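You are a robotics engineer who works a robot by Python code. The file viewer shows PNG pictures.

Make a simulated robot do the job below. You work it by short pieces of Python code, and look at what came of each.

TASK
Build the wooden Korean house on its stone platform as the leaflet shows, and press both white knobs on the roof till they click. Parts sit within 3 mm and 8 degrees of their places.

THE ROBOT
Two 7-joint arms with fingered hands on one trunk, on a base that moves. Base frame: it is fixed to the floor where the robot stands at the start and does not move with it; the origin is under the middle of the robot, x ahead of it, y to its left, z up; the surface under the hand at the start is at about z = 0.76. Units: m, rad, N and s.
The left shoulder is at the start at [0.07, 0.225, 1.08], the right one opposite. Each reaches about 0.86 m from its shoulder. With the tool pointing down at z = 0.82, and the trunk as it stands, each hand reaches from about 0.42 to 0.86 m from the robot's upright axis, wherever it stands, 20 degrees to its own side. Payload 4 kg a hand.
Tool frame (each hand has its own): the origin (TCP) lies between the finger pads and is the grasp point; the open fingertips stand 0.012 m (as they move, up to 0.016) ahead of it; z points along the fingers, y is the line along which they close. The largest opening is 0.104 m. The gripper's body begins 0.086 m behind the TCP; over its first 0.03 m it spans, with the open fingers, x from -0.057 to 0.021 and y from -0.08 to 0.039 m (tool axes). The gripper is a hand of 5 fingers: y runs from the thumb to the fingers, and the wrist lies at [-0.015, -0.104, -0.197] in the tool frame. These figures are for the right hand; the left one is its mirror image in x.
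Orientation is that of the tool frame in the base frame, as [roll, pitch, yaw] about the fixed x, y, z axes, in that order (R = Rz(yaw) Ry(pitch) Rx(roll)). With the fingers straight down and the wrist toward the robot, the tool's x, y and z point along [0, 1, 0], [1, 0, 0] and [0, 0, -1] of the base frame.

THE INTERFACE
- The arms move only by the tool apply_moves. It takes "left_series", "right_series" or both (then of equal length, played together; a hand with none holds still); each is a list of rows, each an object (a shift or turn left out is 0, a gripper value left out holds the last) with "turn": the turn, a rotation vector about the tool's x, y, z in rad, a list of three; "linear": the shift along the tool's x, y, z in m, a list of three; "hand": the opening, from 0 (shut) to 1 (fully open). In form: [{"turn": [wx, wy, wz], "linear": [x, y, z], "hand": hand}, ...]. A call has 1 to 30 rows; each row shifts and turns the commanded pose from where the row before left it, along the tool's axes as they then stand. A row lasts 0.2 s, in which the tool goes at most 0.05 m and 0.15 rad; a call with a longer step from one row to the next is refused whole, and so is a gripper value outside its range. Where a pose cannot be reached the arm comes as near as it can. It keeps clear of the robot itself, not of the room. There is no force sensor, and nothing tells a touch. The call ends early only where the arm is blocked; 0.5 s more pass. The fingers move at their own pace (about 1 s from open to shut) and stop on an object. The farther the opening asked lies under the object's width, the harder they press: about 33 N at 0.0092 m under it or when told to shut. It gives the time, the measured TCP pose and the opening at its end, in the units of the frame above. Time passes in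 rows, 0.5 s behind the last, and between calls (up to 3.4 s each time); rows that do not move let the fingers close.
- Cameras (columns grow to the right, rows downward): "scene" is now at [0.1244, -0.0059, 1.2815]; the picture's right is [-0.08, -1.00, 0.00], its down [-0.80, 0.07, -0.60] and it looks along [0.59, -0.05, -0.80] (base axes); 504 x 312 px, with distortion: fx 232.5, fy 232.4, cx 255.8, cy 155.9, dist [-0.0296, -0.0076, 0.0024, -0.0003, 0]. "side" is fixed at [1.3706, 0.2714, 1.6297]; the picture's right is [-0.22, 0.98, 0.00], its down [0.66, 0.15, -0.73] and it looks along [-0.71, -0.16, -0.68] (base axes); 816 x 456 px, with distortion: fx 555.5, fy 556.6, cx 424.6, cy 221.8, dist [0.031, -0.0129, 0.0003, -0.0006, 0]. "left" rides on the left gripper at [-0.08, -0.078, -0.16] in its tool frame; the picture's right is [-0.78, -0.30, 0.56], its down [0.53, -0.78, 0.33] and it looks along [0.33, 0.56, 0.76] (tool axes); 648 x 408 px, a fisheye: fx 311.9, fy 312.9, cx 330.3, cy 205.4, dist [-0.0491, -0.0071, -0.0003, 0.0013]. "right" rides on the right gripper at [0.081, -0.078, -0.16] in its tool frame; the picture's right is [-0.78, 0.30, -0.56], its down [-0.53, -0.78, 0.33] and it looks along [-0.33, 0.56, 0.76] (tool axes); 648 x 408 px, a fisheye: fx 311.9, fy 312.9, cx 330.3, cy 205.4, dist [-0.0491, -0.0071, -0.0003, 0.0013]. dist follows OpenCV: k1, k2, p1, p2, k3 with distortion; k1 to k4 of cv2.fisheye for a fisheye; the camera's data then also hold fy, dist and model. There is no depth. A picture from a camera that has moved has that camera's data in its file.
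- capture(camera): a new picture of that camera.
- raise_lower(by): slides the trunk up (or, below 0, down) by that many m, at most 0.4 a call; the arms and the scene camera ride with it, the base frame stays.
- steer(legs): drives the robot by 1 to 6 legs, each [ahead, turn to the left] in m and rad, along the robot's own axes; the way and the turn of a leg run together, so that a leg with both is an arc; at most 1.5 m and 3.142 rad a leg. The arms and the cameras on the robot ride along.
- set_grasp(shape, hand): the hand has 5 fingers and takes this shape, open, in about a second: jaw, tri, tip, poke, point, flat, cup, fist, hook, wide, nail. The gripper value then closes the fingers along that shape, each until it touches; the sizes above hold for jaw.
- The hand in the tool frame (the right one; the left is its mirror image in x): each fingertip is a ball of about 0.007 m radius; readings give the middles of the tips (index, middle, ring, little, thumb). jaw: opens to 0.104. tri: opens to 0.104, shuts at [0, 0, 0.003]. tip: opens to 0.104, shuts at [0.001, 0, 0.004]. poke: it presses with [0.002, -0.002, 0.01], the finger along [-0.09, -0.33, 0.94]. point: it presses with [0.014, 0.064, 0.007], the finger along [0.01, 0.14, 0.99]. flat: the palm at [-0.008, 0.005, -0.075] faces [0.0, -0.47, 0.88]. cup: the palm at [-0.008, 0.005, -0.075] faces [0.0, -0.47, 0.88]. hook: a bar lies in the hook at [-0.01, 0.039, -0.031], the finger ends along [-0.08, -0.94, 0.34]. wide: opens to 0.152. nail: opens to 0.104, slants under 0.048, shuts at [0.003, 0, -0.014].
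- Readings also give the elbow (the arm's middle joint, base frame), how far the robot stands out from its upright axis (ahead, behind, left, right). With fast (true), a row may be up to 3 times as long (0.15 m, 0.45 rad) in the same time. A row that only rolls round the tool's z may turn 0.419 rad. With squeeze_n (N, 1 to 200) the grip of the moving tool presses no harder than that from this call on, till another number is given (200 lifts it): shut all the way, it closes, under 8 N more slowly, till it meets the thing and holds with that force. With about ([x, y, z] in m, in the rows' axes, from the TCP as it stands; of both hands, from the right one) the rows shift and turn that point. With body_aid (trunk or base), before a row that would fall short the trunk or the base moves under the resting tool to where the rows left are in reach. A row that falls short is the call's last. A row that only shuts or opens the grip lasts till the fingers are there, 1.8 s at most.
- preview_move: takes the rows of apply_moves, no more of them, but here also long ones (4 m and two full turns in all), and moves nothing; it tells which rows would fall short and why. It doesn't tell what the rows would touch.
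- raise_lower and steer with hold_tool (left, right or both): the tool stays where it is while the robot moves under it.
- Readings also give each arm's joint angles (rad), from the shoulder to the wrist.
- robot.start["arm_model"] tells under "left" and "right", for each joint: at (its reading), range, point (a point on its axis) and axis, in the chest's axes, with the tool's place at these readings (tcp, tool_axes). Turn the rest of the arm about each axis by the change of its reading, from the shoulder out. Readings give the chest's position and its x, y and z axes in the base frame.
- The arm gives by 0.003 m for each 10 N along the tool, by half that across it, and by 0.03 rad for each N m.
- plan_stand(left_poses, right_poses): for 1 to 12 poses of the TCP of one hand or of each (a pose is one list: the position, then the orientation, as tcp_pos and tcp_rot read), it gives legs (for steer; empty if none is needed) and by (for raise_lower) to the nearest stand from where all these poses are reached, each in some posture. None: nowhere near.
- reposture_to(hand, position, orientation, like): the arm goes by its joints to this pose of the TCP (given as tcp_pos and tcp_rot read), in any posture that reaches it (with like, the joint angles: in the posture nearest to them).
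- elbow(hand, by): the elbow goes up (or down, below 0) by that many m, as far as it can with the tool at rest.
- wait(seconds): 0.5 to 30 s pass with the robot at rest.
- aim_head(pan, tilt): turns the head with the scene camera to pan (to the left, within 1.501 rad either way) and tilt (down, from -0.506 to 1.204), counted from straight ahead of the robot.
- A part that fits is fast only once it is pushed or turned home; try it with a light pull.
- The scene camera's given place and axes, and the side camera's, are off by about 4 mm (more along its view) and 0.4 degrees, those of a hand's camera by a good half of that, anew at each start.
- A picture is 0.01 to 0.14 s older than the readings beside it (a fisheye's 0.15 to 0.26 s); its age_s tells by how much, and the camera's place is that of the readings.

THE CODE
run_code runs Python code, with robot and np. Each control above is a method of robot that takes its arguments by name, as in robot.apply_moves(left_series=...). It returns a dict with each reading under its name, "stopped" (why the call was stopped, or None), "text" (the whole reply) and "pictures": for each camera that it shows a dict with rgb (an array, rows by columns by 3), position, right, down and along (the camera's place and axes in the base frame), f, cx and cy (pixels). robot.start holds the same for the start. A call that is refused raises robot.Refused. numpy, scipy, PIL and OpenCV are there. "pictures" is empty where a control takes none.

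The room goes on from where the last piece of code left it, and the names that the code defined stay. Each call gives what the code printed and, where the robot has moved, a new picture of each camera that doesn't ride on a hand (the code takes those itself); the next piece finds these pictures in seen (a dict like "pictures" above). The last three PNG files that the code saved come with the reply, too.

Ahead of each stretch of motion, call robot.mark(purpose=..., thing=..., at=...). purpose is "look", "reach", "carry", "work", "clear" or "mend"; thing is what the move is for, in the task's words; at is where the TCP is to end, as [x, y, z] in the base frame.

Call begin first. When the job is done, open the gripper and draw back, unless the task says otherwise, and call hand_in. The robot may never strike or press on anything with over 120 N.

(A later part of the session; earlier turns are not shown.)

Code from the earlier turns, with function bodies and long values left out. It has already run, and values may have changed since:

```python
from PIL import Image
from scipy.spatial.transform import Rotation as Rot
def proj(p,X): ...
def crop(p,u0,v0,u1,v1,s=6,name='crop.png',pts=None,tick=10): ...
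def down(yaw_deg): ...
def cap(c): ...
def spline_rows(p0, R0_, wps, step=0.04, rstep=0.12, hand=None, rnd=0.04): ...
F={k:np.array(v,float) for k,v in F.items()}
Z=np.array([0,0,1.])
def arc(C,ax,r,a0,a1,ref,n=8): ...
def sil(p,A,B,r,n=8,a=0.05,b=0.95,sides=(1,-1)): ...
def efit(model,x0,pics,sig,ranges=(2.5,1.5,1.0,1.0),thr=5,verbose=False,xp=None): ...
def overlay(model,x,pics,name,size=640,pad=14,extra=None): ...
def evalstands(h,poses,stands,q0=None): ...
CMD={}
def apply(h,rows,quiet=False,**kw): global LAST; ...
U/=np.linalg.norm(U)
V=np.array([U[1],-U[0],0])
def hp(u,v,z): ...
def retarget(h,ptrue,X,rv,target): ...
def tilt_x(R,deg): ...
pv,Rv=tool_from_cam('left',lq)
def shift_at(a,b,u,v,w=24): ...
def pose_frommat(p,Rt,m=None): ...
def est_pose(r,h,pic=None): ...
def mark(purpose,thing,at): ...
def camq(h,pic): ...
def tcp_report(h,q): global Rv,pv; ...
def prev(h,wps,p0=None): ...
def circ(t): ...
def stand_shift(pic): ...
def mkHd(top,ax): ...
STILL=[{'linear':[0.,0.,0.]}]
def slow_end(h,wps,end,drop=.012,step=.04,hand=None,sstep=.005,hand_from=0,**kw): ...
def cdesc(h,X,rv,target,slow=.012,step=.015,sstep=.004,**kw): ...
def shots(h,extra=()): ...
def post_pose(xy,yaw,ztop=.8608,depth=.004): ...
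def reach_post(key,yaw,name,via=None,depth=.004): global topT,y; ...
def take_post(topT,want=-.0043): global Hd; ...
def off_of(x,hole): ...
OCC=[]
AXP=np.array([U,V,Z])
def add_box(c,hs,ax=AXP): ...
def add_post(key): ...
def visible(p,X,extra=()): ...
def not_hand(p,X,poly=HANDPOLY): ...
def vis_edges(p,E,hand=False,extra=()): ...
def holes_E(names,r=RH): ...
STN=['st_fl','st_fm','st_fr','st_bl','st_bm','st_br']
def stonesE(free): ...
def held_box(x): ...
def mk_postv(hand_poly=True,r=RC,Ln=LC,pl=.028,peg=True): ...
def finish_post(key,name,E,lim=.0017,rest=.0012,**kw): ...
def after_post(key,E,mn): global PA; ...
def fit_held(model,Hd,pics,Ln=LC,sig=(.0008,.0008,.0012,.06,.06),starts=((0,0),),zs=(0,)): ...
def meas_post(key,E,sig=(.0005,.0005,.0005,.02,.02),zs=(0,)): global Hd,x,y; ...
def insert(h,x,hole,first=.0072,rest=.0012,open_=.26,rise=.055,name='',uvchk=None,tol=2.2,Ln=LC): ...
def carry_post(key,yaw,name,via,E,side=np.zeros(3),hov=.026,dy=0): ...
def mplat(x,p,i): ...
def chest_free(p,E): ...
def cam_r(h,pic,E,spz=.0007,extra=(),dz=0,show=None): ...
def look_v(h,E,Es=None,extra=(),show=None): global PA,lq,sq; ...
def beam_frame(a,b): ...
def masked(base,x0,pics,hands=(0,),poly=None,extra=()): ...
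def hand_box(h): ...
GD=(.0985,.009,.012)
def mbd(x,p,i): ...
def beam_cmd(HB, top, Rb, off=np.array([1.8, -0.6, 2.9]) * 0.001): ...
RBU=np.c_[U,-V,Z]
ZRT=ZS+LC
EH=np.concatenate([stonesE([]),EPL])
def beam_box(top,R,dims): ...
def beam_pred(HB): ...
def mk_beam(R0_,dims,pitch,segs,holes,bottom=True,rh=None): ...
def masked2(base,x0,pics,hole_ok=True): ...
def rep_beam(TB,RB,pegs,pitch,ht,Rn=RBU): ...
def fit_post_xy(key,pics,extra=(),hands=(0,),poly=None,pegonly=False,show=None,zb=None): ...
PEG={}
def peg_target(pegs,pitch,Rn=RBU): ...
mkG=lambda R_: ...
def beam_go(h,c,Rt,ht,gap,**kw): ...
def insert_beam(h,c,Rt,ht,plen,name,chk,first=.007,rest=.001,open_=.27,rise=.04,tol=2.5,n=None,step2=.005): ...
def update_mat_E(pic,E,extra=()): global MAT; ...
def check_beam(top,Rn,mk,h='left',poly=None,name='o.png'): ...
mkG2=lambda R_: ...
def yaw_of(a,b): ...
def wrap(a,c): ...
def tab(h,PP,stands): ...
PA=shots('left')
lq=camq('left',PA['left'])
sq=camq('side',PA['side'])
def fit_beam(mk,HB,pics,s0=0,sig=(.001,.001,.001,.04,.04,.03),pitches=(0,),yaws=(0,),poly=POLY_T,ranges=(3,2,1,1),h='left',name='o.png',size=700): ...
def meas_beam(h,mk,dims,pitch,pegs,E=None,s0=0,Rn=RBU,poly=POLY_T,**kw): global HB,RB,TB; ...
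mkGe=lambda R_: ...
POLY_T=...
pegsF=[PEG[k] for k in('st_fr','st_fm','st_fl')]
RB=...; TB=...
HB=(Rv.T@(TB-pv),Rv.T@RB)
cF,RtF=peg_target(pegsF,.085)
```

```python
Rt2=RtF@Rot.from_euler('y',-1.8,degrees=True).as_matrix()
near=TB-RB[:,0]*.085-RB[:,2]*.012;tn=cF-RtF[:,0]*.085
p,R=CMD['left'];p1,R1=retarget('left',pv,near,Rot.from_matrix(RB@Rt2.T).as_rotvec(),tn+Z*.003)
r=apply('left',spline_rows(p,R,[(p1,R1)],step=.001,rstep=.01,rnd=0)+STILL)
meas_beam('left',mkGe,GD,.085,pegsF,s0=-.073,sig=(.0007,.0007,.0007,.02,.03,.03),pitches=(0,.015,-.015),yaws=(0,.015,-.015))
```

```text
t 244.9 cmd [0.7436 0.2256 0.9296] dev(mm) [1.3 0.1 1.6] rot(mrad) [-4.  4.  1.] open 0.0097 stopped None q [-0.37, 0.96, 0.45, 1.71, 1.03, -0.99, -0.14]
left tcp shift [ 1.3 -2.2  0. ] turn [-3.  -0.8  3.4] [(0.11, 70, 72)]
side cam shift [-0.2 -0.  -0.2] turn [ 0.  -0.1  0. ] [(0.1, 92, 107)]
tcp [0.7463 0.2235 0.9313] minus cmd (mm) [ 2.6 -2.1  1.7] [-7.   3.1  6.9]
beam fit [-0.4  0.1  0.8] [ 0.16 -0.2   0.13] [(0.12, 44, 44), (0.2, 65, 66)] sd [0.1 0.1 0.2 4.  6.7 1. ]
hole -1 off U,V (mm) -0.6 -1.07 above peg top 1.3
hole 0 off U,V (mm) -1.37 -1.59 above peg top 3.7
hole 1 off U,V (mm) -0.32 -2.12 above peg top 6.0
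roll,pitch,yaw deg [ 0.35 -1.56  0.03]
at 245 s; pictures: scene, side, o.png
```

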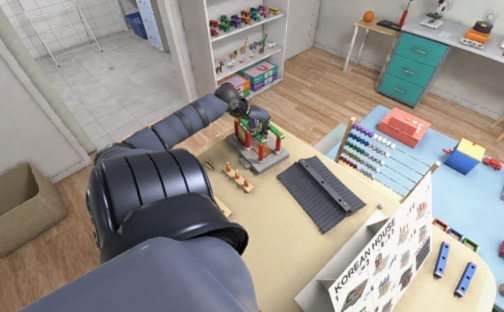

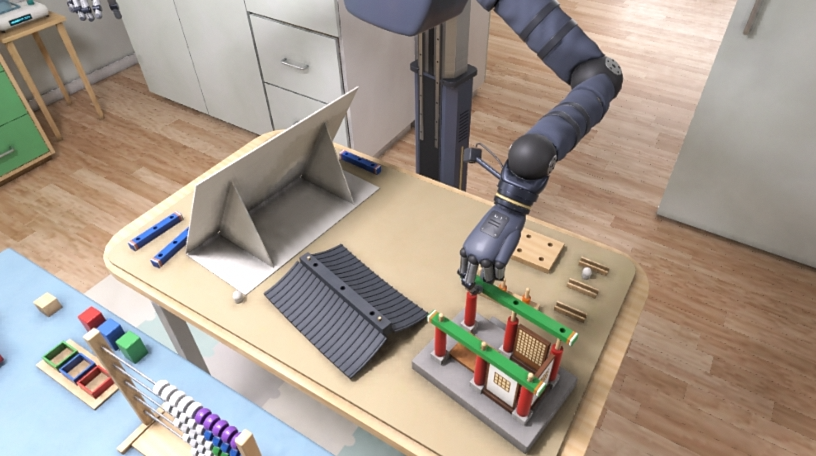

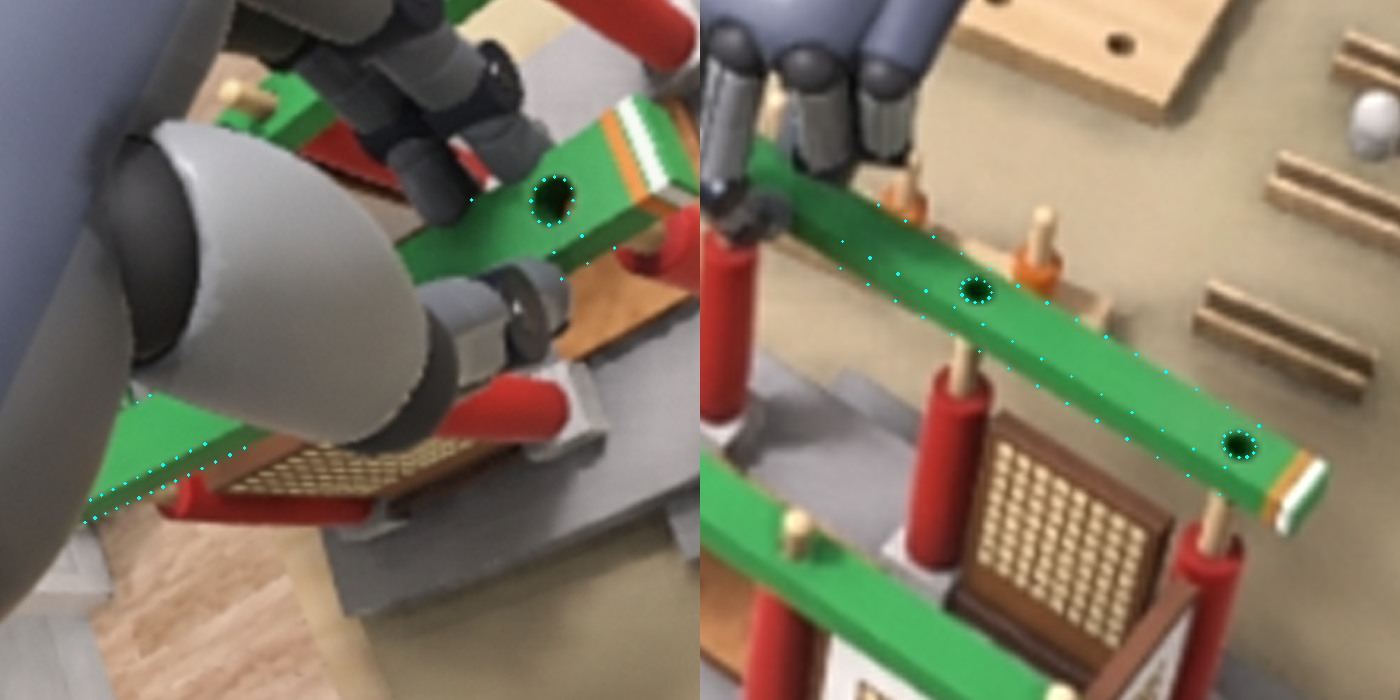

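```python
Rt2=RtF@Rot.from_euler('y',-1.56,degrees=True).as_matrix()
near=TB-RB[:,0]*.085-RB[:,2]*.012;gap=near[2]-tn[2]
p,R=CMD['left'];dz0=(est_pose(LAST,'left')[0]-p)[2]
p1,R1=retarget('left',pv,near,Rot.from_matrix(RB@Rt2.T).as_rotvec(),tn+Z*gap)
p2=p1-Z*.011
r=apply('left',spline_rows(p,R,[(p1,R1)],step=.001,rstep=.01,rnd=0)+spline_rows(p1,R1,[(p2,R1)],step=.0025,rnd=0))
dz=(est_pose(r,'left')[0]-p2)[2]-dz0;sp_=cap('side');s2=dict(sq);s2['rgb']=sp_['rgb']
uvf=proj(sq,(TB+RB[:,0]*.092)[None])[0];exp=proj(sq,(TB+RB[:,0]*.092+V*.0021+U*.0006-Z*.011)[None])[0]-uvf
g0=PA['side']['rgb'];g1=np.roll(sp_['rgb'],(-int(round(exp[1])),-int(round(exp[0]))),(0,1))
s=shift_at(g0,g1,int(uvf[0]),int(uvf[1]),7);print('extra dz',dz*1000,'expected px',exp.round(2),'rest',s)
got=np.round(exp)+np.array(s[0]) if s else None;print('got',got)
crop(sp_,440,250,600,380,s=7,name='s.png')
if s and dz<.002 and abs(got[1]-exp[1])<1.0:
    p3,R3=retarget('left',p2,p2+(near-pv),Rot.from_matrix(Rt2@RtF.T).as_rotvec(),p2+(near-pv)-Z*(.028+gap-.011-.0018))
    r=apply('left',spline_rows(p2,R1,[(p3,R3)],step=.005,rnd=0))
    dz=(est_pose(r,'left')[0]-p3)[2]-dz0;print('extra dz',dz*1000)
    assert dz<.003
    mark('clear','green beam, front row',p3+Z*.04)
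    apply('left',[{'hand':.27}]+spline_rows(p3,R3,[(p3+Z*.008,R3)],step=.008,rnd=0)+spline_rows(p3+Z*.008,R3,[(p3+Z*.04,R3)],step=.02,rnd=0)+STILL)
    PA=shots('left');stand_shift(PA['side']);crop(PA['side'],400,230,640,450,s=4,name='s2.png')
```

```text
t 246.8 cmd [0.7449 0.2257 0.9187] dev(mm) [ 1.6 -0.3  3.4] rot(mrad) [-7. -1. -0.] open 0.0097 stopped None q [-0.36, 0.94, 0.44, 1.69, 1.03, -0.96, -0.17]
extra dz 1.813523013351026 expected px [-1.56  5.38] rest ([0.30000001192092896, -0.05999999865889549], 0.914)
got [-1.69999999  4.94      ]
t 247.9 cmd [0.7451 0.2261 0.9018] dev(mm) [ 1.8 -1.6  2. ] rot(mrad) [ 1.  0. -0.] open 0.0097 stopped None q [-0.34, 0.92, 0.4, 1.64, 1.05, -0.93, -0.2]
extra dz 0.37786480928969635
t 250.5 cmd [0.7451 0.2261 0.9418] dev(mm) [ 1.7 -0.1  2.1] rot(mrad) [3. 2. 0.] open 0.0286 stopped None q [-0.37, 0.97, 0.48, 1.71, 1.08, -1.0, -0.16]
stand moved (mm) [[21.8, 3.0], [35.6, 22.7]]
at 251 s; pictures: scene, side, s.png, s2.png
```

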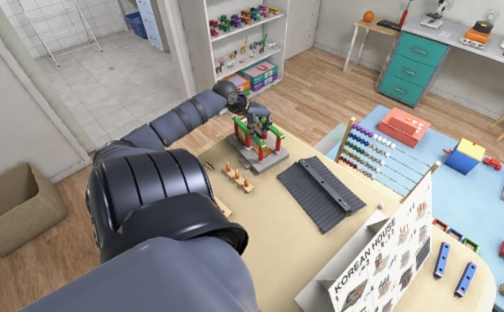

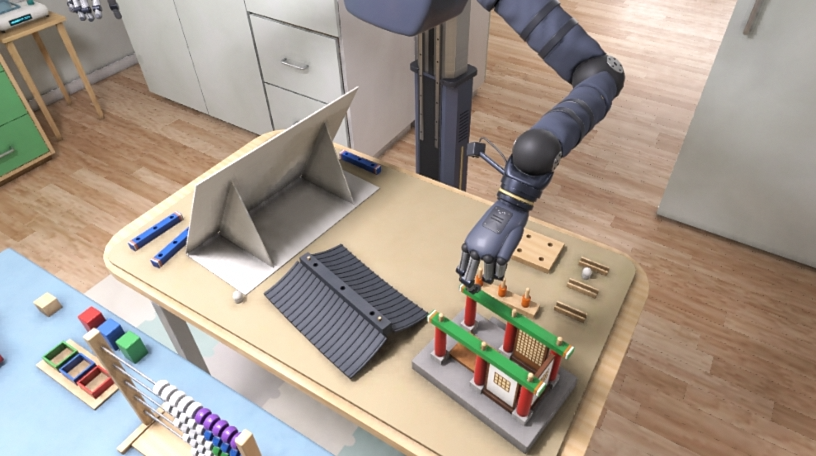

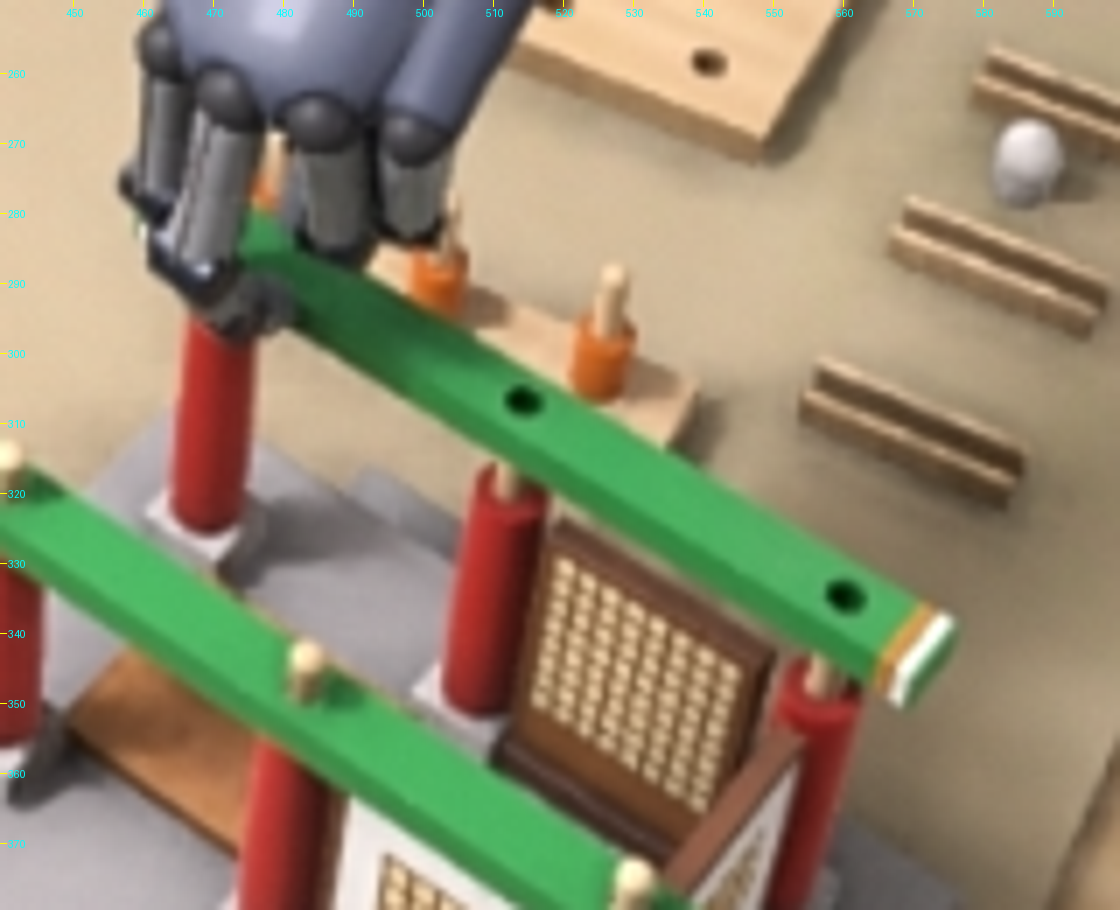

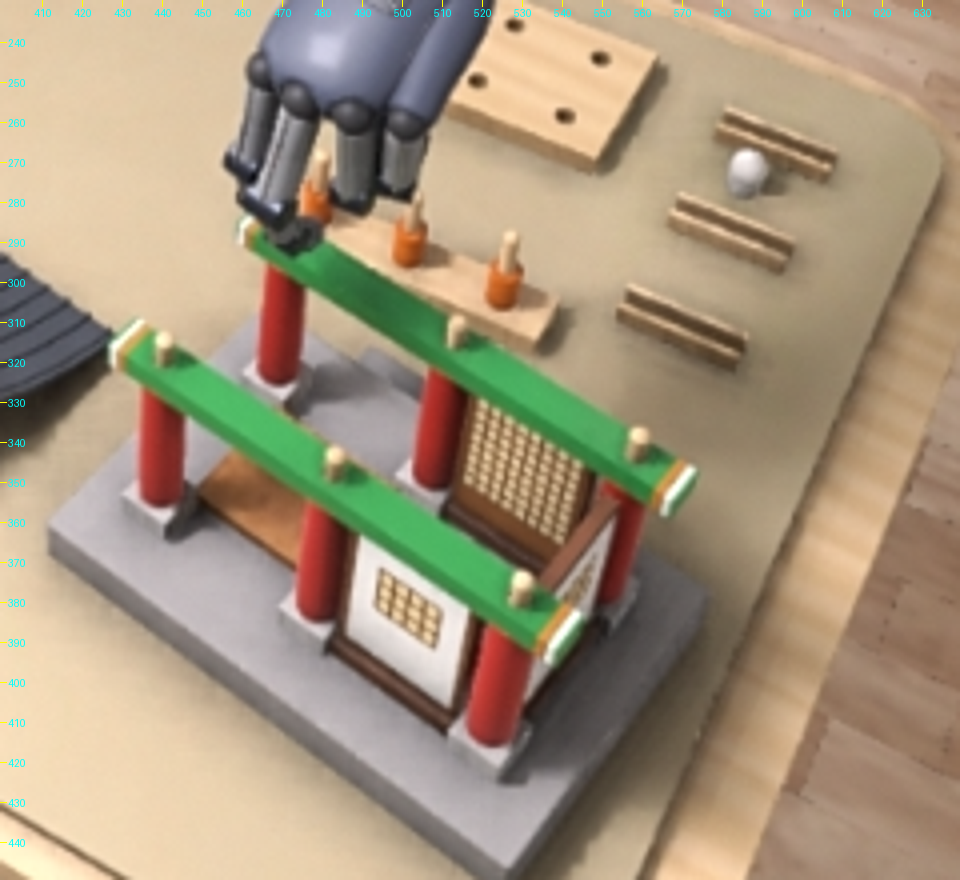

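```python
OCC.append((hp(0,-.0425,ZRT+.006),AXP,np.array([.0985,.0095,.0065])))
update_mat_E(PA['side'],EH,hand_box('left'))
look_v('left',EH)
mkG3=lambda R_: mk_beam(R_,GD,.085,[[(-.078,-.05,6),(.015,.075,10)],[(-.05,-.012,6),(.012,.075,10)]],[[],[]])
xs=check_beam(hp(0,-.0425,ZRT+.012),RBU,mkG3)
Rb3=beam_frame('b3a','b3b');yb3=wrap(yaw_of('b3a','b3b'),-20);print(yb3)
for dz in (0,):
    t=prev('left',[(np.array([.55,.12,.95]),down(-26)),(np.r_[F['b3m'][:2]+[.03,.08],.88],down(yb3)),(np.r_[F['b3m'][:2],.84],down(yb3)),(np.r_[F['b3m'][:2],.782],down(yb3))]);print(t)
def pose6(p,R):
    p,R=pose_frommat(p,R);return [float(v) for v in np.r_[p,Rot.from_matrix(R).as_euler('xyz')]]
print(robot.plan_stand(left_poses=[pose6(np.r_[F['b3m'][:2],.785],down(yb3)),pose6(hp(.085,0,.92),down(62))])['text'])
print(robot.plan_stand(left_poses=[pose6(np.r_[F['b3m'][:2],.785],down(yb3))])['text'])
print(robot.plan_stand(right_poses=[pose6(np.r_[F['b3m'][:2],.785],down(yb3))])['text'])
```

```text
mat [5.1 1.1 3.8] [(0.1, 99, 107)]
left tcp shift [ 0.3 -0.7 -0.4] turn [-1.7  0.7  0.6] [(0.2, 64, 72)]
side cam shift [-0.1  0.  -0.2] turn [ 0. -0.  0.] [(0.1, 92, 107)]
tcp [0.7471 0.2252 0.9435] minus cmd (mm) [ 2.  -0.9  1.8] [1.2 0.9 1.2]
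seat off U,V,z (mm) [ 0.  -0.8  0.9] rot deg [-0.62  0.16 -0.34] [(0.19, 31, 35), (0.1, 45, 48)]
-24.141821874789002
left hand would fall short: row 3, 4, 5, 6, 7 (row 3: joint 4 at its end (1 is at the shoulder); short by 0.045 m and 0.0 rad; another posture of the arm reaches the last pose; with body_aid the robot looks for a place from which the rows are in reach)
left fingertips at the last pose, as now bent (base frame): [[0.295, -0.165, 0.783], [0.301, -0.149, 0.783], [0.283, -0.122, 0.842], [0.287, -0.111, 0.849], [0.258, -0.139, 0.784]]
legs: [[0.0, 0.785], [0.1061, 0.0], [0.0, -0.785]]
by: 0.0
legs: []
by: 0.0
legs: []
by: 0.0
at 251 s; pictures: scene, side, o.png
```

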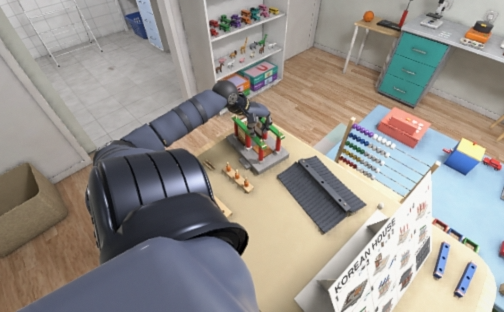

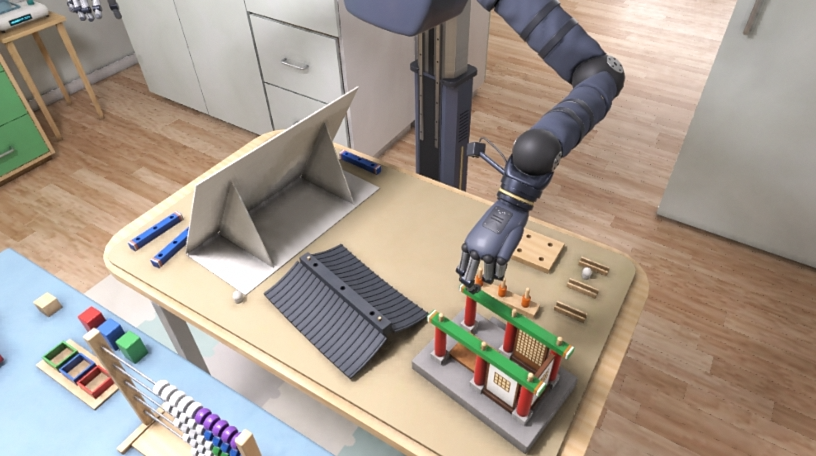

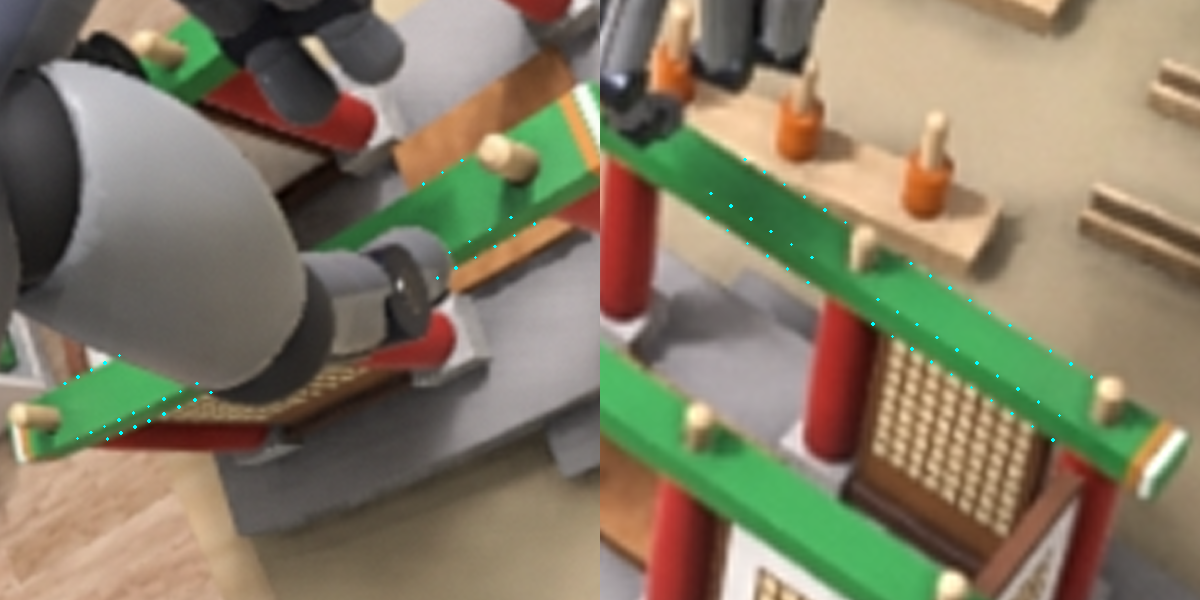

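```python
ZGT=ZRT+.013
b=F['b3m'][:2];Rg=tilt_x(down(yb3),-3)
def prevs(h,wps,step=.06):
    rows=spline_rows(*CMD[h],wps,step=step,rstep=.25,rnd=.01);t=robot.preview_move(**{h+'_series':rows[:30]})['text'];print(len(rows),t.split('\nleft fingertips')[0].split('\nright fingertips')[0][:420])
prevs('left',[(np.array([.6,.12,.94]),down(-26)),(np.array([.45,0,.83]),Rg),(np.r_[b,.82],Rg),(np.r_[b,.785],Rg)])
prevs('left',[(np.array([.6,.12,.94]),down(-26)),(np.array([.45,0,.83]),down(-40)),(np.r_[b+[.02,.05],.815],down(-40)),(np.r_[b,.81],Rg),(np.r_[b,.785],Rg)])
prevs('left',[(hp(.085,-.06,.97),down(30)),(hp(.085,0,.96),down(62)),(hp(.085,0,.91),down(62))])
prevs('right',[(np.array([.2,-.45,1.05]),down(0)),(np.array([.2,-.2,.95]),Rg),(np.r_[b,.85],Rg),(np.r_[b,.785],Rg)])
m,Q,P_=evalstands('left',[(np.r_[b,.785],Rg),(np.array([.45,0,.83]),Rg),(np.r_[b+[.05,.08],.82],Rg)],[(0.0953,-0.0425,-29.75,1.2878),(0.0953,-0.0425,-29.75,1.38)],LAST['left_joint angles']);print(m.round(2),Q.round(2),P_[:,0].round(2))
```

```text
12 every row is in reach
12 every row is in reach
8 every row is in reach
13 right hand would fall short: row 5, 6, 7, 8, 9, 10, 11, 12, 13 (row 5: joint 4 at its end (1 is at the shoulder); short by 0.026 m and 0.052 rad; another posture of the arm reaches the last pose; with body_aid the robot looks for a place from which the rows are in reach)
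[[0.53 0.17 0.24]
 [0.6  0.49 0.56]] [[[-0.42  0.21 -1.09  1.98 -0.93 -1.34  1.24]
  [-0.55  0.7  -0.48  2.35 -0.34 -1.1   1.04]
  [-0.47  0.5  -1.01  2.27 -0.8  -1.35  1.23]]

 [[-0.34  0.2  -1.1   1.66 -0.93 -1.18  1.48]
  [-0.57  0.52 -0.44  2.03 -0.45 -0.82  1.01]
  [-0.41  0.48 -1.01  1.96 -0.83 -1.16  1.43]]] [[[ 0.07  0.15  0.  ]
  [ 0.07  0.22  0.  ]
  [ 0.03  0.25 -0.09]
  [-0.06  0.28 -0.3 ]
  [-0.01  0.19 -0.32]
  [ 0.09  0.   -0.31]
  [ 0.12  0.   -0.35]]

 [[ 0.07  0.15  0.  ]
  [ 0.07  0.22  0.  ]
  [ 0.04  0.24 -0.09]
  [-0.03  0.27 -0.31]
  [ 0.    0.19 -0.35]
  [ 0.09  0.   -0.4 ]
  [ 0.12  0.   -0.45]]]
at 251 s; pictures: scene, side
```

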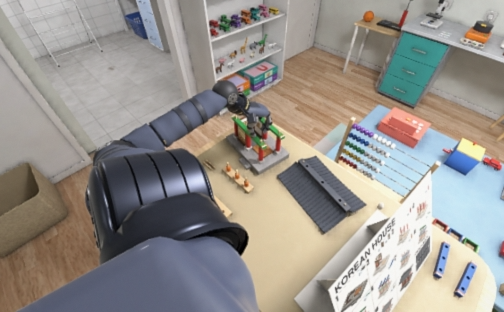

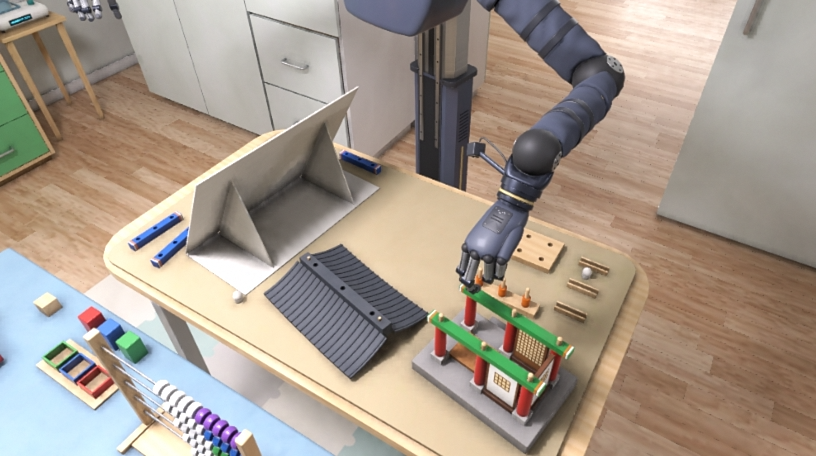

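```python
BD=(.0575,.009,.018)
def refit_lying(k,pics,dims,pitch,ztop=None,name=None):
    R0b=beam_frame(k+'a',k+'b');L=dims[0]-.016
    base=mk_beam(R0b,dims,pitch,[[(-L,L,12)]]*len(pics),[[-1,0,1]]*len(pics))
    x0=np.r_[F[k+'m'],0,0,0]
    x=efit(base,x0,pics,[.003,.003,.0003,.001,.001,.03],ranges=(3,2,1,1));print(k,((x-x0)*1000).round(1),efit.rms)
    if name: overlay(base,x,pics,name,size=600,pad=20)
    R=Rot.from_rotvec(x[3:]).as_matrix()@R0b
    F[k+'m']=x[:3];F[k+'a']=x[:3]-R[:,0]*pitch;F[k+'b']=x[:3]+R[:,0]*pitch
refit_lying('b3',[camq('side',PA['side'])],BD,.0425,name='o0.png')
yb3=wrap(yaw_of('b3a','b3b'),-20);Rg=tilt_x(down(yb3),-3)
pg=np.r_[F['b3m'][:2],.7875]-np.array([1.6,-1.0,3.0])*1e-3
mark('reach','blue cross beam, left end',pg)
p,R=CMD['left']
r=slow_end('left',[(p+np.array([-.04,-.02,.003]),R),(np.array([.6,.13,.93]),down(-26)),(np.array([.445,.012,.828]),Rg),(np.r_[pg[:2]+[.004,.012],.822],Rg)],(pg,Rg),drop=.02,hand=.36)
PA=shots('left');lq=camq('left',PA['left']);sq=camq('side',PA['side']);tcp_report('left',lq);stand_shift(PA['side'])
Image.fromarray(PA['left']['rgb']).resize((1296,816),Image.BICUBIC).save('l.png')
Rb=beam_frame('b3a','b3b');Rb=Rb if Rb[:,0]@Rv[:,0]>0 else Rb@np.diag([-1,-1,1])
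HB=(Rv.T@(F['b3m']-pv),Rv.T@Rb)
mkB=lambda R_: mk_beam(R_,BD,.0425,[[(-.044,.0,10)],[(-.044,.044,10)]],[[-1,0],[-1,1]])
TB,RB=fit_beam(mkB,HB,[lq],sig=(.003,.003,.0007,.003,.003,.03),ranges=(5,3,2,1,1),poly=POLY_T);print('in tool',(Rv.T@(TB-pv)*1000).round(1),np.degrees(Rot.from_matrix(Rv.T@RB@np.diag([1,-1,-1])).as_rotvec()).round(2))
```

```text
b3 [ 3.9  0.9 -0.   0.   0.1 42. ] [(0.12, 67, 72)]
t 255.0 cmd [ 0.273  -0.1443  0.7845] dev(mm) [ 1.5 -0.3  3.2] rot(mrad) [-3.  2. -0.] open 0.0365 stopped None q [-0.56, 0.11, -0.93, 1.99, -1.0, -1.22, 1.15]
tcp [ 0.2745 -0.1453  0.789 ] minus cmd (mm) [ 1.5 -1.   4.5] [-2.6  2.5  0.5]
stand moved (mm) [[21.9, 3.0], [35.6, 22.7]]
beam fit [-1.1  1.1 -0.5] [ 0.02 -0.02 -0.09] [(0.3, 47, 47)] sd [0.3 0.1 0.4 2.9 2.9 3.6]
in tool [ 0.6 -1.5  4.1] [2.95 0.21 0.12]
at 255 s; pictures: scene, side, o0.png, l.png, o.png
```

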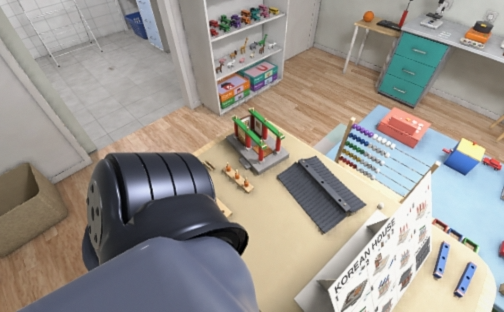

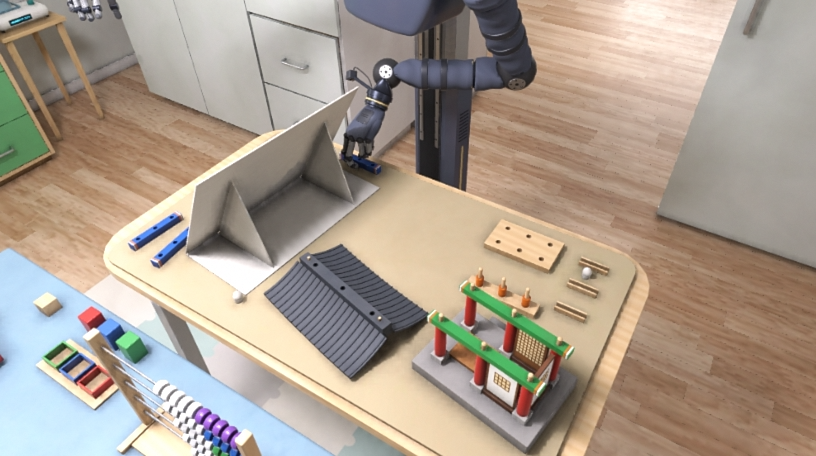

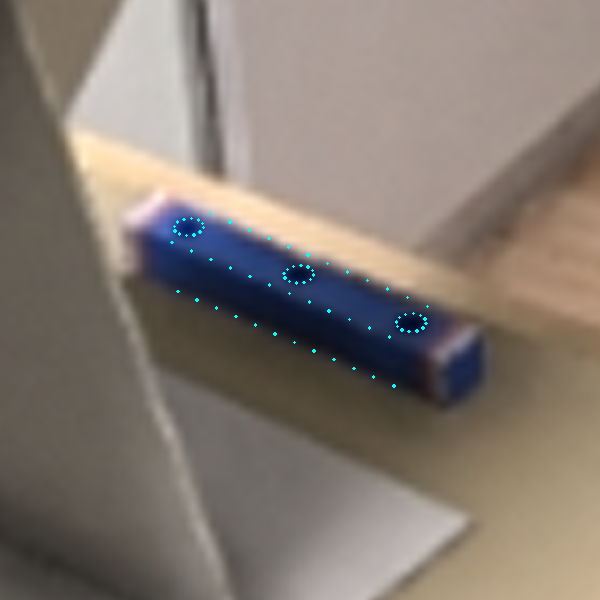

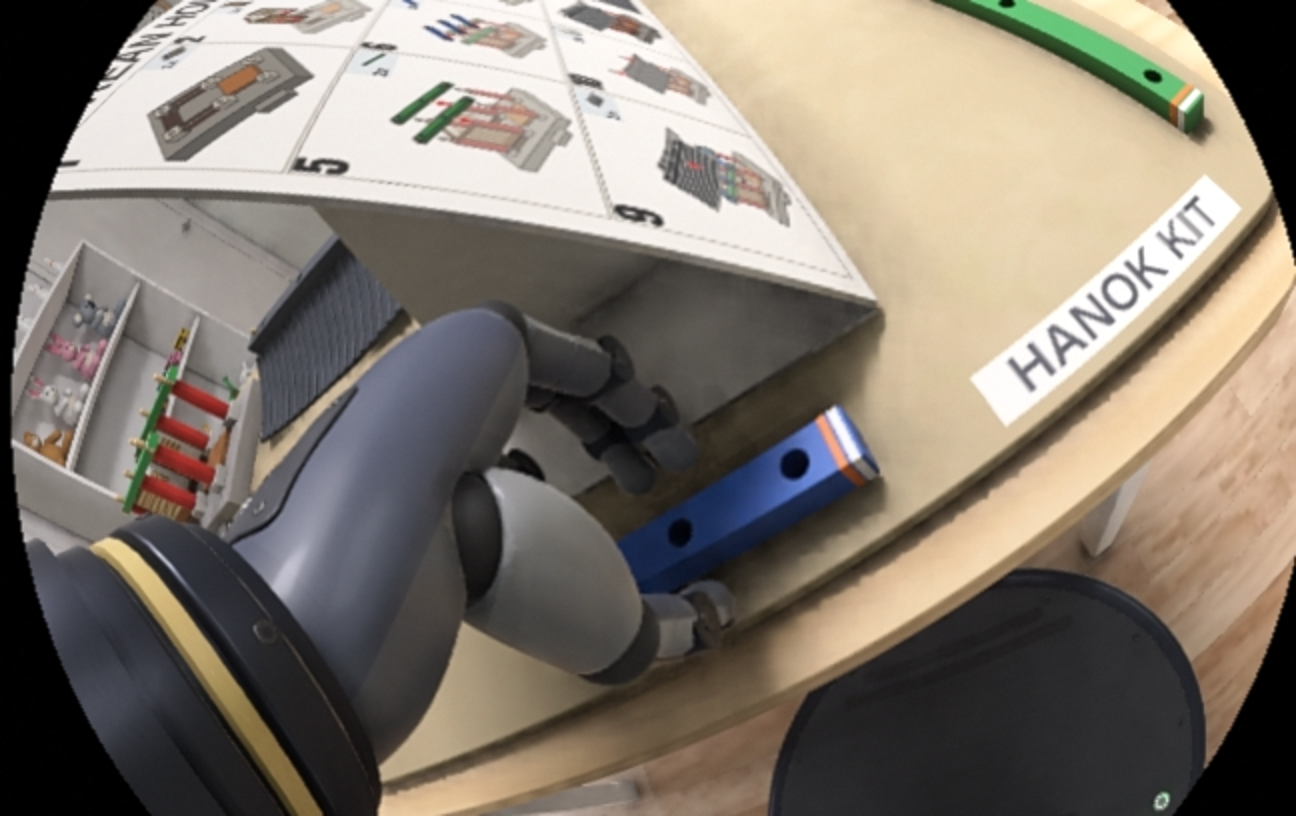

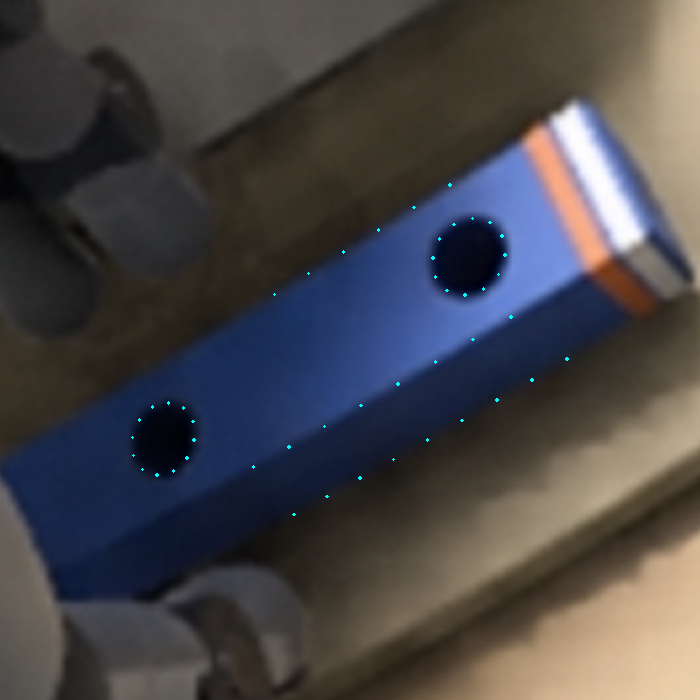

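```python
r=apply('left',[{'linear':[0,-.0005,.0005],'hand':.27},{'hand':0.}],squeeze_n=16);t=np.array(r['left_fingertips']);print(t)
yc=((t[0,1]+t[1,1])/2+t[4,1])/2;assert (t[0,1]+t[1,1])/2-t[4,1]>.022
HB=(np.array([.0006,yc,.003]),Rv.T@RB)
RBV=np.c_[-V,-U,Z];ZPG=ZRT+.0285
p,R=CMD['left'];pe,Re=beam_cmd(HB,hp(.085,0,ZPG+.018+.016),RBV)
mark('carry','blue cross beam, left end',beam_cmd(HB,hp(.085,0,ZGT+.018),RBV)[0])
r=slow_end('left',[(p+Z*.036+[.003,.008,0],R),(np.array([.445,.012,.83]),R),(np.array([.57,.14,.93]),tilt_x(down(-5),-3)),(pe+np.array([-.06,-.04,.018]),tilt_x(down(50),-3)),(pe+Z*.018,Re)],(pe,Re),drop=.012)
print(r['left_fingertips'])
look_v('left',EH,show='cam.png')
Image.fromarray(PA['left']['rgb']).resize((1296,816),Image.BICUBIC).save('l.png')
crop(PA['side'],400,230,640,450,s=4,name='s.png')
```

```text
t 257.0 cmd [ 0.2726 -0.1441  0.784 ] dev(mm) [ 1.7 -0.5  3.7] rot(mrad) [-3.  4. -0.] open 0.0128 stopped None q [-0.56, 0.11, -0.93, 1.99, -1.0, -1.22, 1.15]
[[-0.0088  0.013   0.0037]
 [ 0.0078  0.0128  0.0035]
 [ 0.0252 -0.0068 -0.0606]
 [ 0.0356 -0.0083 -0.0663]
 [ 0.0003 -0.0137  0.0031]]
t 263.0 cmd [0.8571 0.3438 0.949 ] dev(mm) [1.5 1.2 1.7] rot(mrad) [-0. -1.  3.] open 0.0126 stopped None q [0.47, 1.02, -0.22, 1.12, 0.32, -1.45, 1.36]
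[[-0.0088, 0.013, 0.0037], [0.0078, 0.0128, 0.0035], [0.0248, -0.0048, -0.065], [0.0368, -0.0054, -0.0712], [0.0003, -0.0137, 0.0031]]
left tcp shift [ 1.1 -0.1  1.3] turn [-0.4 -0.2 -1.4] [(0.1, 50, 86)]
side cam shift [-0.2 -0.  -0.2] turn [-0. -0. -0.] [(0.11, 92, 107)]
tcp [0.8597 0.3449 0.952 ] minus cmd (mm) [2.6 1.1 3. ] [-4.2 -2.2  2.8]
at 263 s; pictures: scene, side, cam.png, l.png, s.png
```

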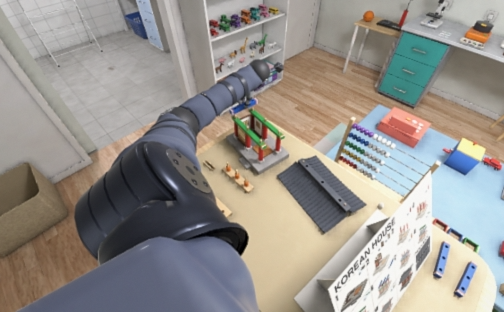

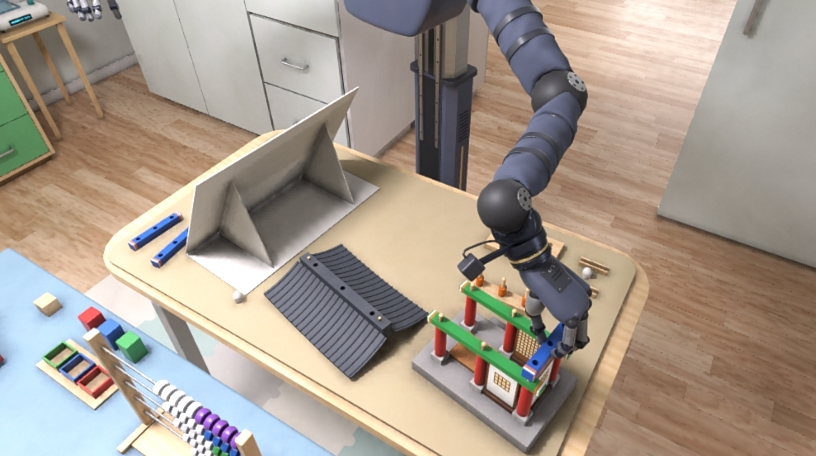

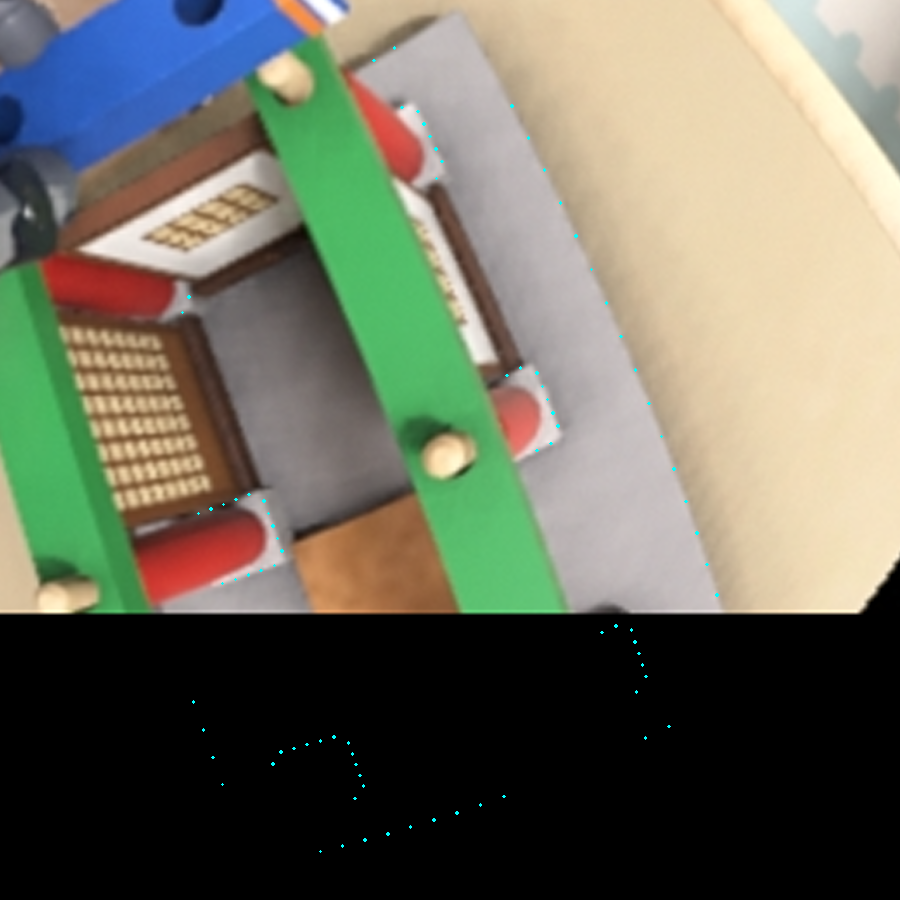

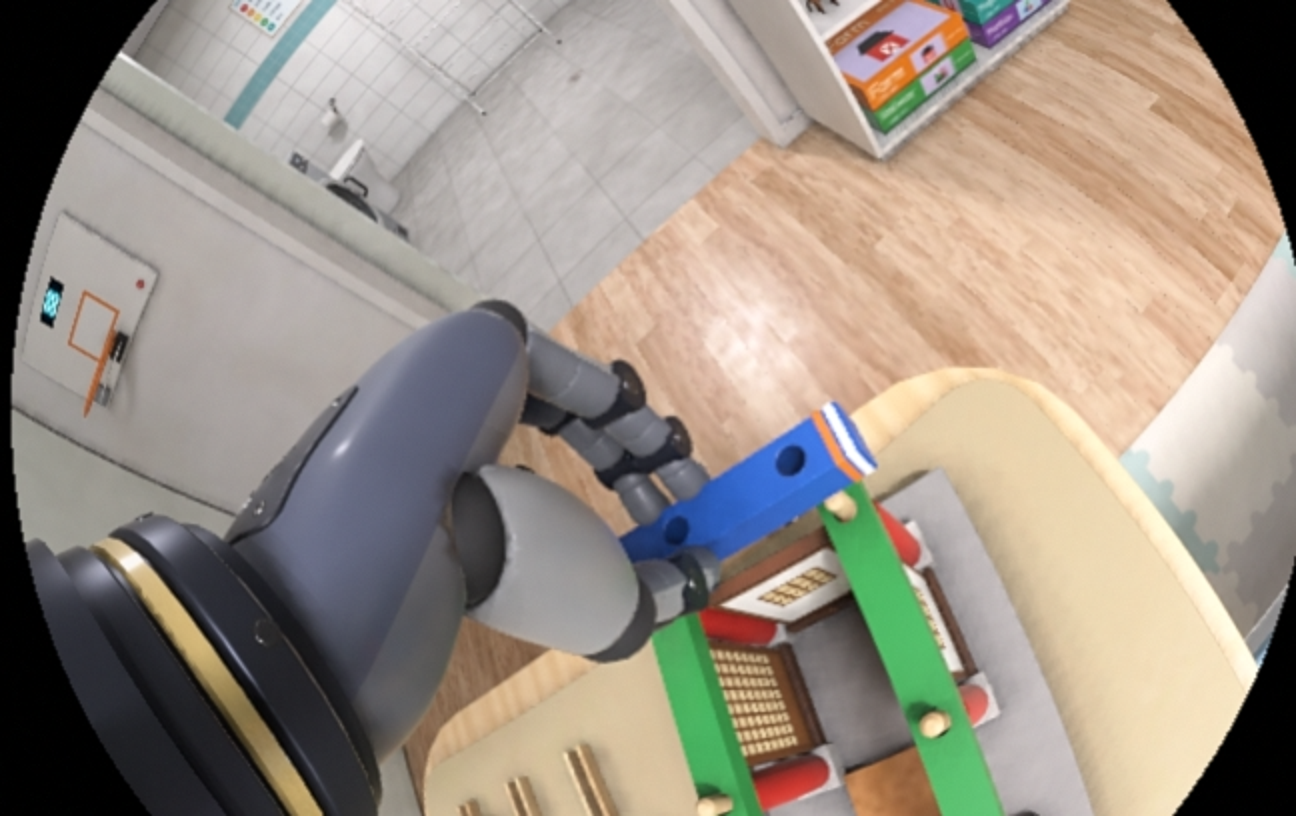

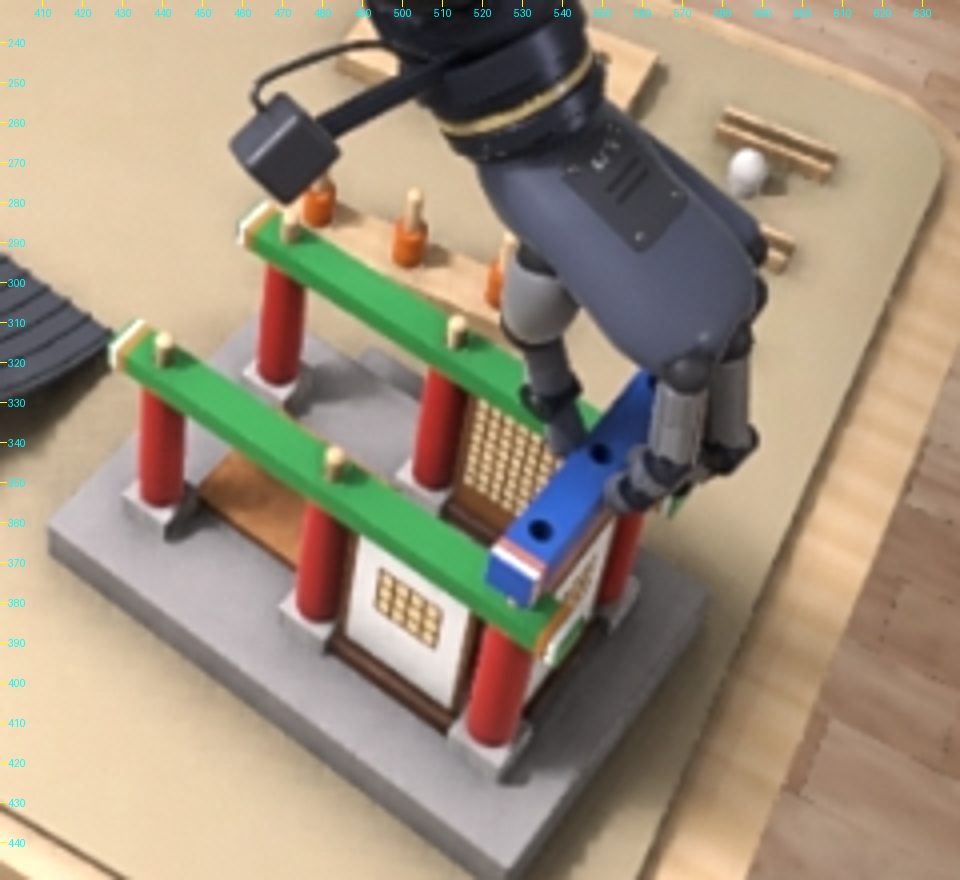

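```python
mkB=lambda R_: mk_beam(R_,BD,.0425,[[(-.044,-.012,8)],[(-.044,-.012,6),(.0,.02,3)]],[[-1,0],[-1,0]],rh=.0048)
TB,RB=fit_beam(mkB,HB,[lq,sq],sig=(.001,.001,.001,.04,.03,.03),ranges=(4,3,2,1,1));HB=(Rv.T@(TB-pv),Rv.T@RB)
def fit_green(v,pics,extra=(),show=None,h='left',poly=POLY_T):
    top=hp(0,v,ZGT);keep=list(OCC);OCC[:]=[o for o in OCC if np.linalg.norm(o[0][:2]-top[:2])>.001 or abs(o[0][2]-top[2])>.012]
    base=mk_beam(RBU,GD,.085,[[(-.075,-.012,10),(.012,.075,10)]]*len(pics),[[]]*len(pics));x0=np.r_[top,0,0,0];ms=[]
    for i,p in enumerate(pics):
        E_=base(x0,p,i);ishand=p.get('model')=='fisheye';ok=visible(p,E_[:,:3],list(extra)+([] if ishand else hand_box(h)))
        if ishand: ok&=not_hand(p,E_[:,:3],poly)
        ms.append(ok)
    OCC[:]=keep;m=lambda x,p,i: base(x,p,i)[ms[i]]
    x=efit(m,x0,pics,[.0015,.0015,.0007,.003,.003,.01],ranges=(2.5,1.5,1,1));d=x[:3]-top;yaw=x[5]
    print('green',v,'V off at R,M,L',np.round([(d@V-yaw*u)*1000 for u in(-.085,0,.085)],2),'z',round(d[2]*1000,1),efit.rms)
    if show: overlay(m,x,pics,show,size=600,pad=20)
    return [d@V-yaw*u for u in(-.085,0,.085)]
def fit_peg(c,pics,z0,z1,extra=(),show=None,h='left',poly=POLY_T,r=.004):
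    keep=list(OCC);OCC[:]=[o for o in OCC if np.linalg.norm(o[0][:2]-c[:2])>.003]
    def base(x,p,i):
        B=np.r_[x[:2],z0];T=np.r_[x[:2],z1];v=p['position']-B
        if np.hypot(v[0],v[1])<.03: return arc(T-Z*.002,Z,r,0,330,U,12)
        return np.concatenate([sil(p,B,T,r,5,.15,.8),arc(B,Z,r,-60,60,v,5)])
    x0=c[:2].copy();ms=[]
    for i,p in enumerate(pics):
        E_=base(x0,p,i);ishand=p.get('model')=='fisheye';ok=visible(p,E_[:,:3]+Z*.001,list(extra)+([] if ishand else hand_box(h)))
        if ishand: ok&=not_hand(p,E_[:,:3],poly)
        ms.append(ok)
    OCC[:]=keep;m=lambda x,p,i: base(x,p,i)[ms[i]]
    x=efit(m,x0,pics,[.001,.001],ranges=(2,1.5,1,1));d=np.r_[x-c[:2],0]
    print('peg off U,V',round(d@U*1000,2),round(d@V*1000,2),efit.rms,(efit.sd*1000).round(2))
    if show: overlay(m,x,pics,show,size=400,pad=12)
    return np.r_[x,z1]
bb=beam_box(TB,RB,BD)
gb=fit_green(.0425,[lq,sq],bb,'gb.png');gf=fit_green(-.0425,[lq,sq],bb,'gf.png')
for k in STN:
    print(k,end=' ');PEG[k]=fit_peg(F[k],[lq,sq],ZGT,ZPG,bb)
rep_beam(TB,RB,[PEG['st_bl'],None,PEG['st_fl']],.0425,.018,RBV)
```

```text
beam fit [-0.6  0.5 -1.2] [-0.18  0.51  0.33] [(0.22, 45, 46), (0.26, 41, 51)] sd [0.1 0.1 0.2 6.8 5.8 3.1]
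green 0.0425 V off at R,M,L [-0.67 -1.1  -1.53] z -0.1 [(0.1, 30, 60), (0.1, 58, 58)]
green -0.0425 V off at R,M,L [-1.66 -0.89 -0.12] z -0.6 [(0.18, 28, 58), (0.11, 30, 31)]
st_fl peg off U,V 0.0 0.0 [(None, 0, 0), (None, 0, 0)] [1. 1.]
st_fm peg off U,V -1.11 -0.1 [(0.24, 8, 15), (None, 0, 0)] [0.18 0.16]
st_fr peg off U,V 0.05 -0.22 [(None, 0, 15), (0.15, 14, 15)] [0.39 0.19]
st_bl peg off U,V -0.17 -0.52 [(0.29, 13, 13), (0.21, 6, 9)] [0.09 0.16]
st_bm peg off U,V 0.32 -0.34 [(0.2, 15, 15), (0.18, 13, 15)] [0.12 0.08]
st_br peg off U,V 0.27 -0.35 [(None, 0, 15), (0.1, 14, 15)] [0.36 0.18]
hole -1 off U,V (mm) 2.54 -0.06 above peg top 15.4
hole 1 off U,V (mm) 1.71 -0.5 above peg top 14.3
roll,pitch,yaw deg [-0.02  0.73  0.49]
at 263 s; pictures: o.png, gb.png, gf.png
```

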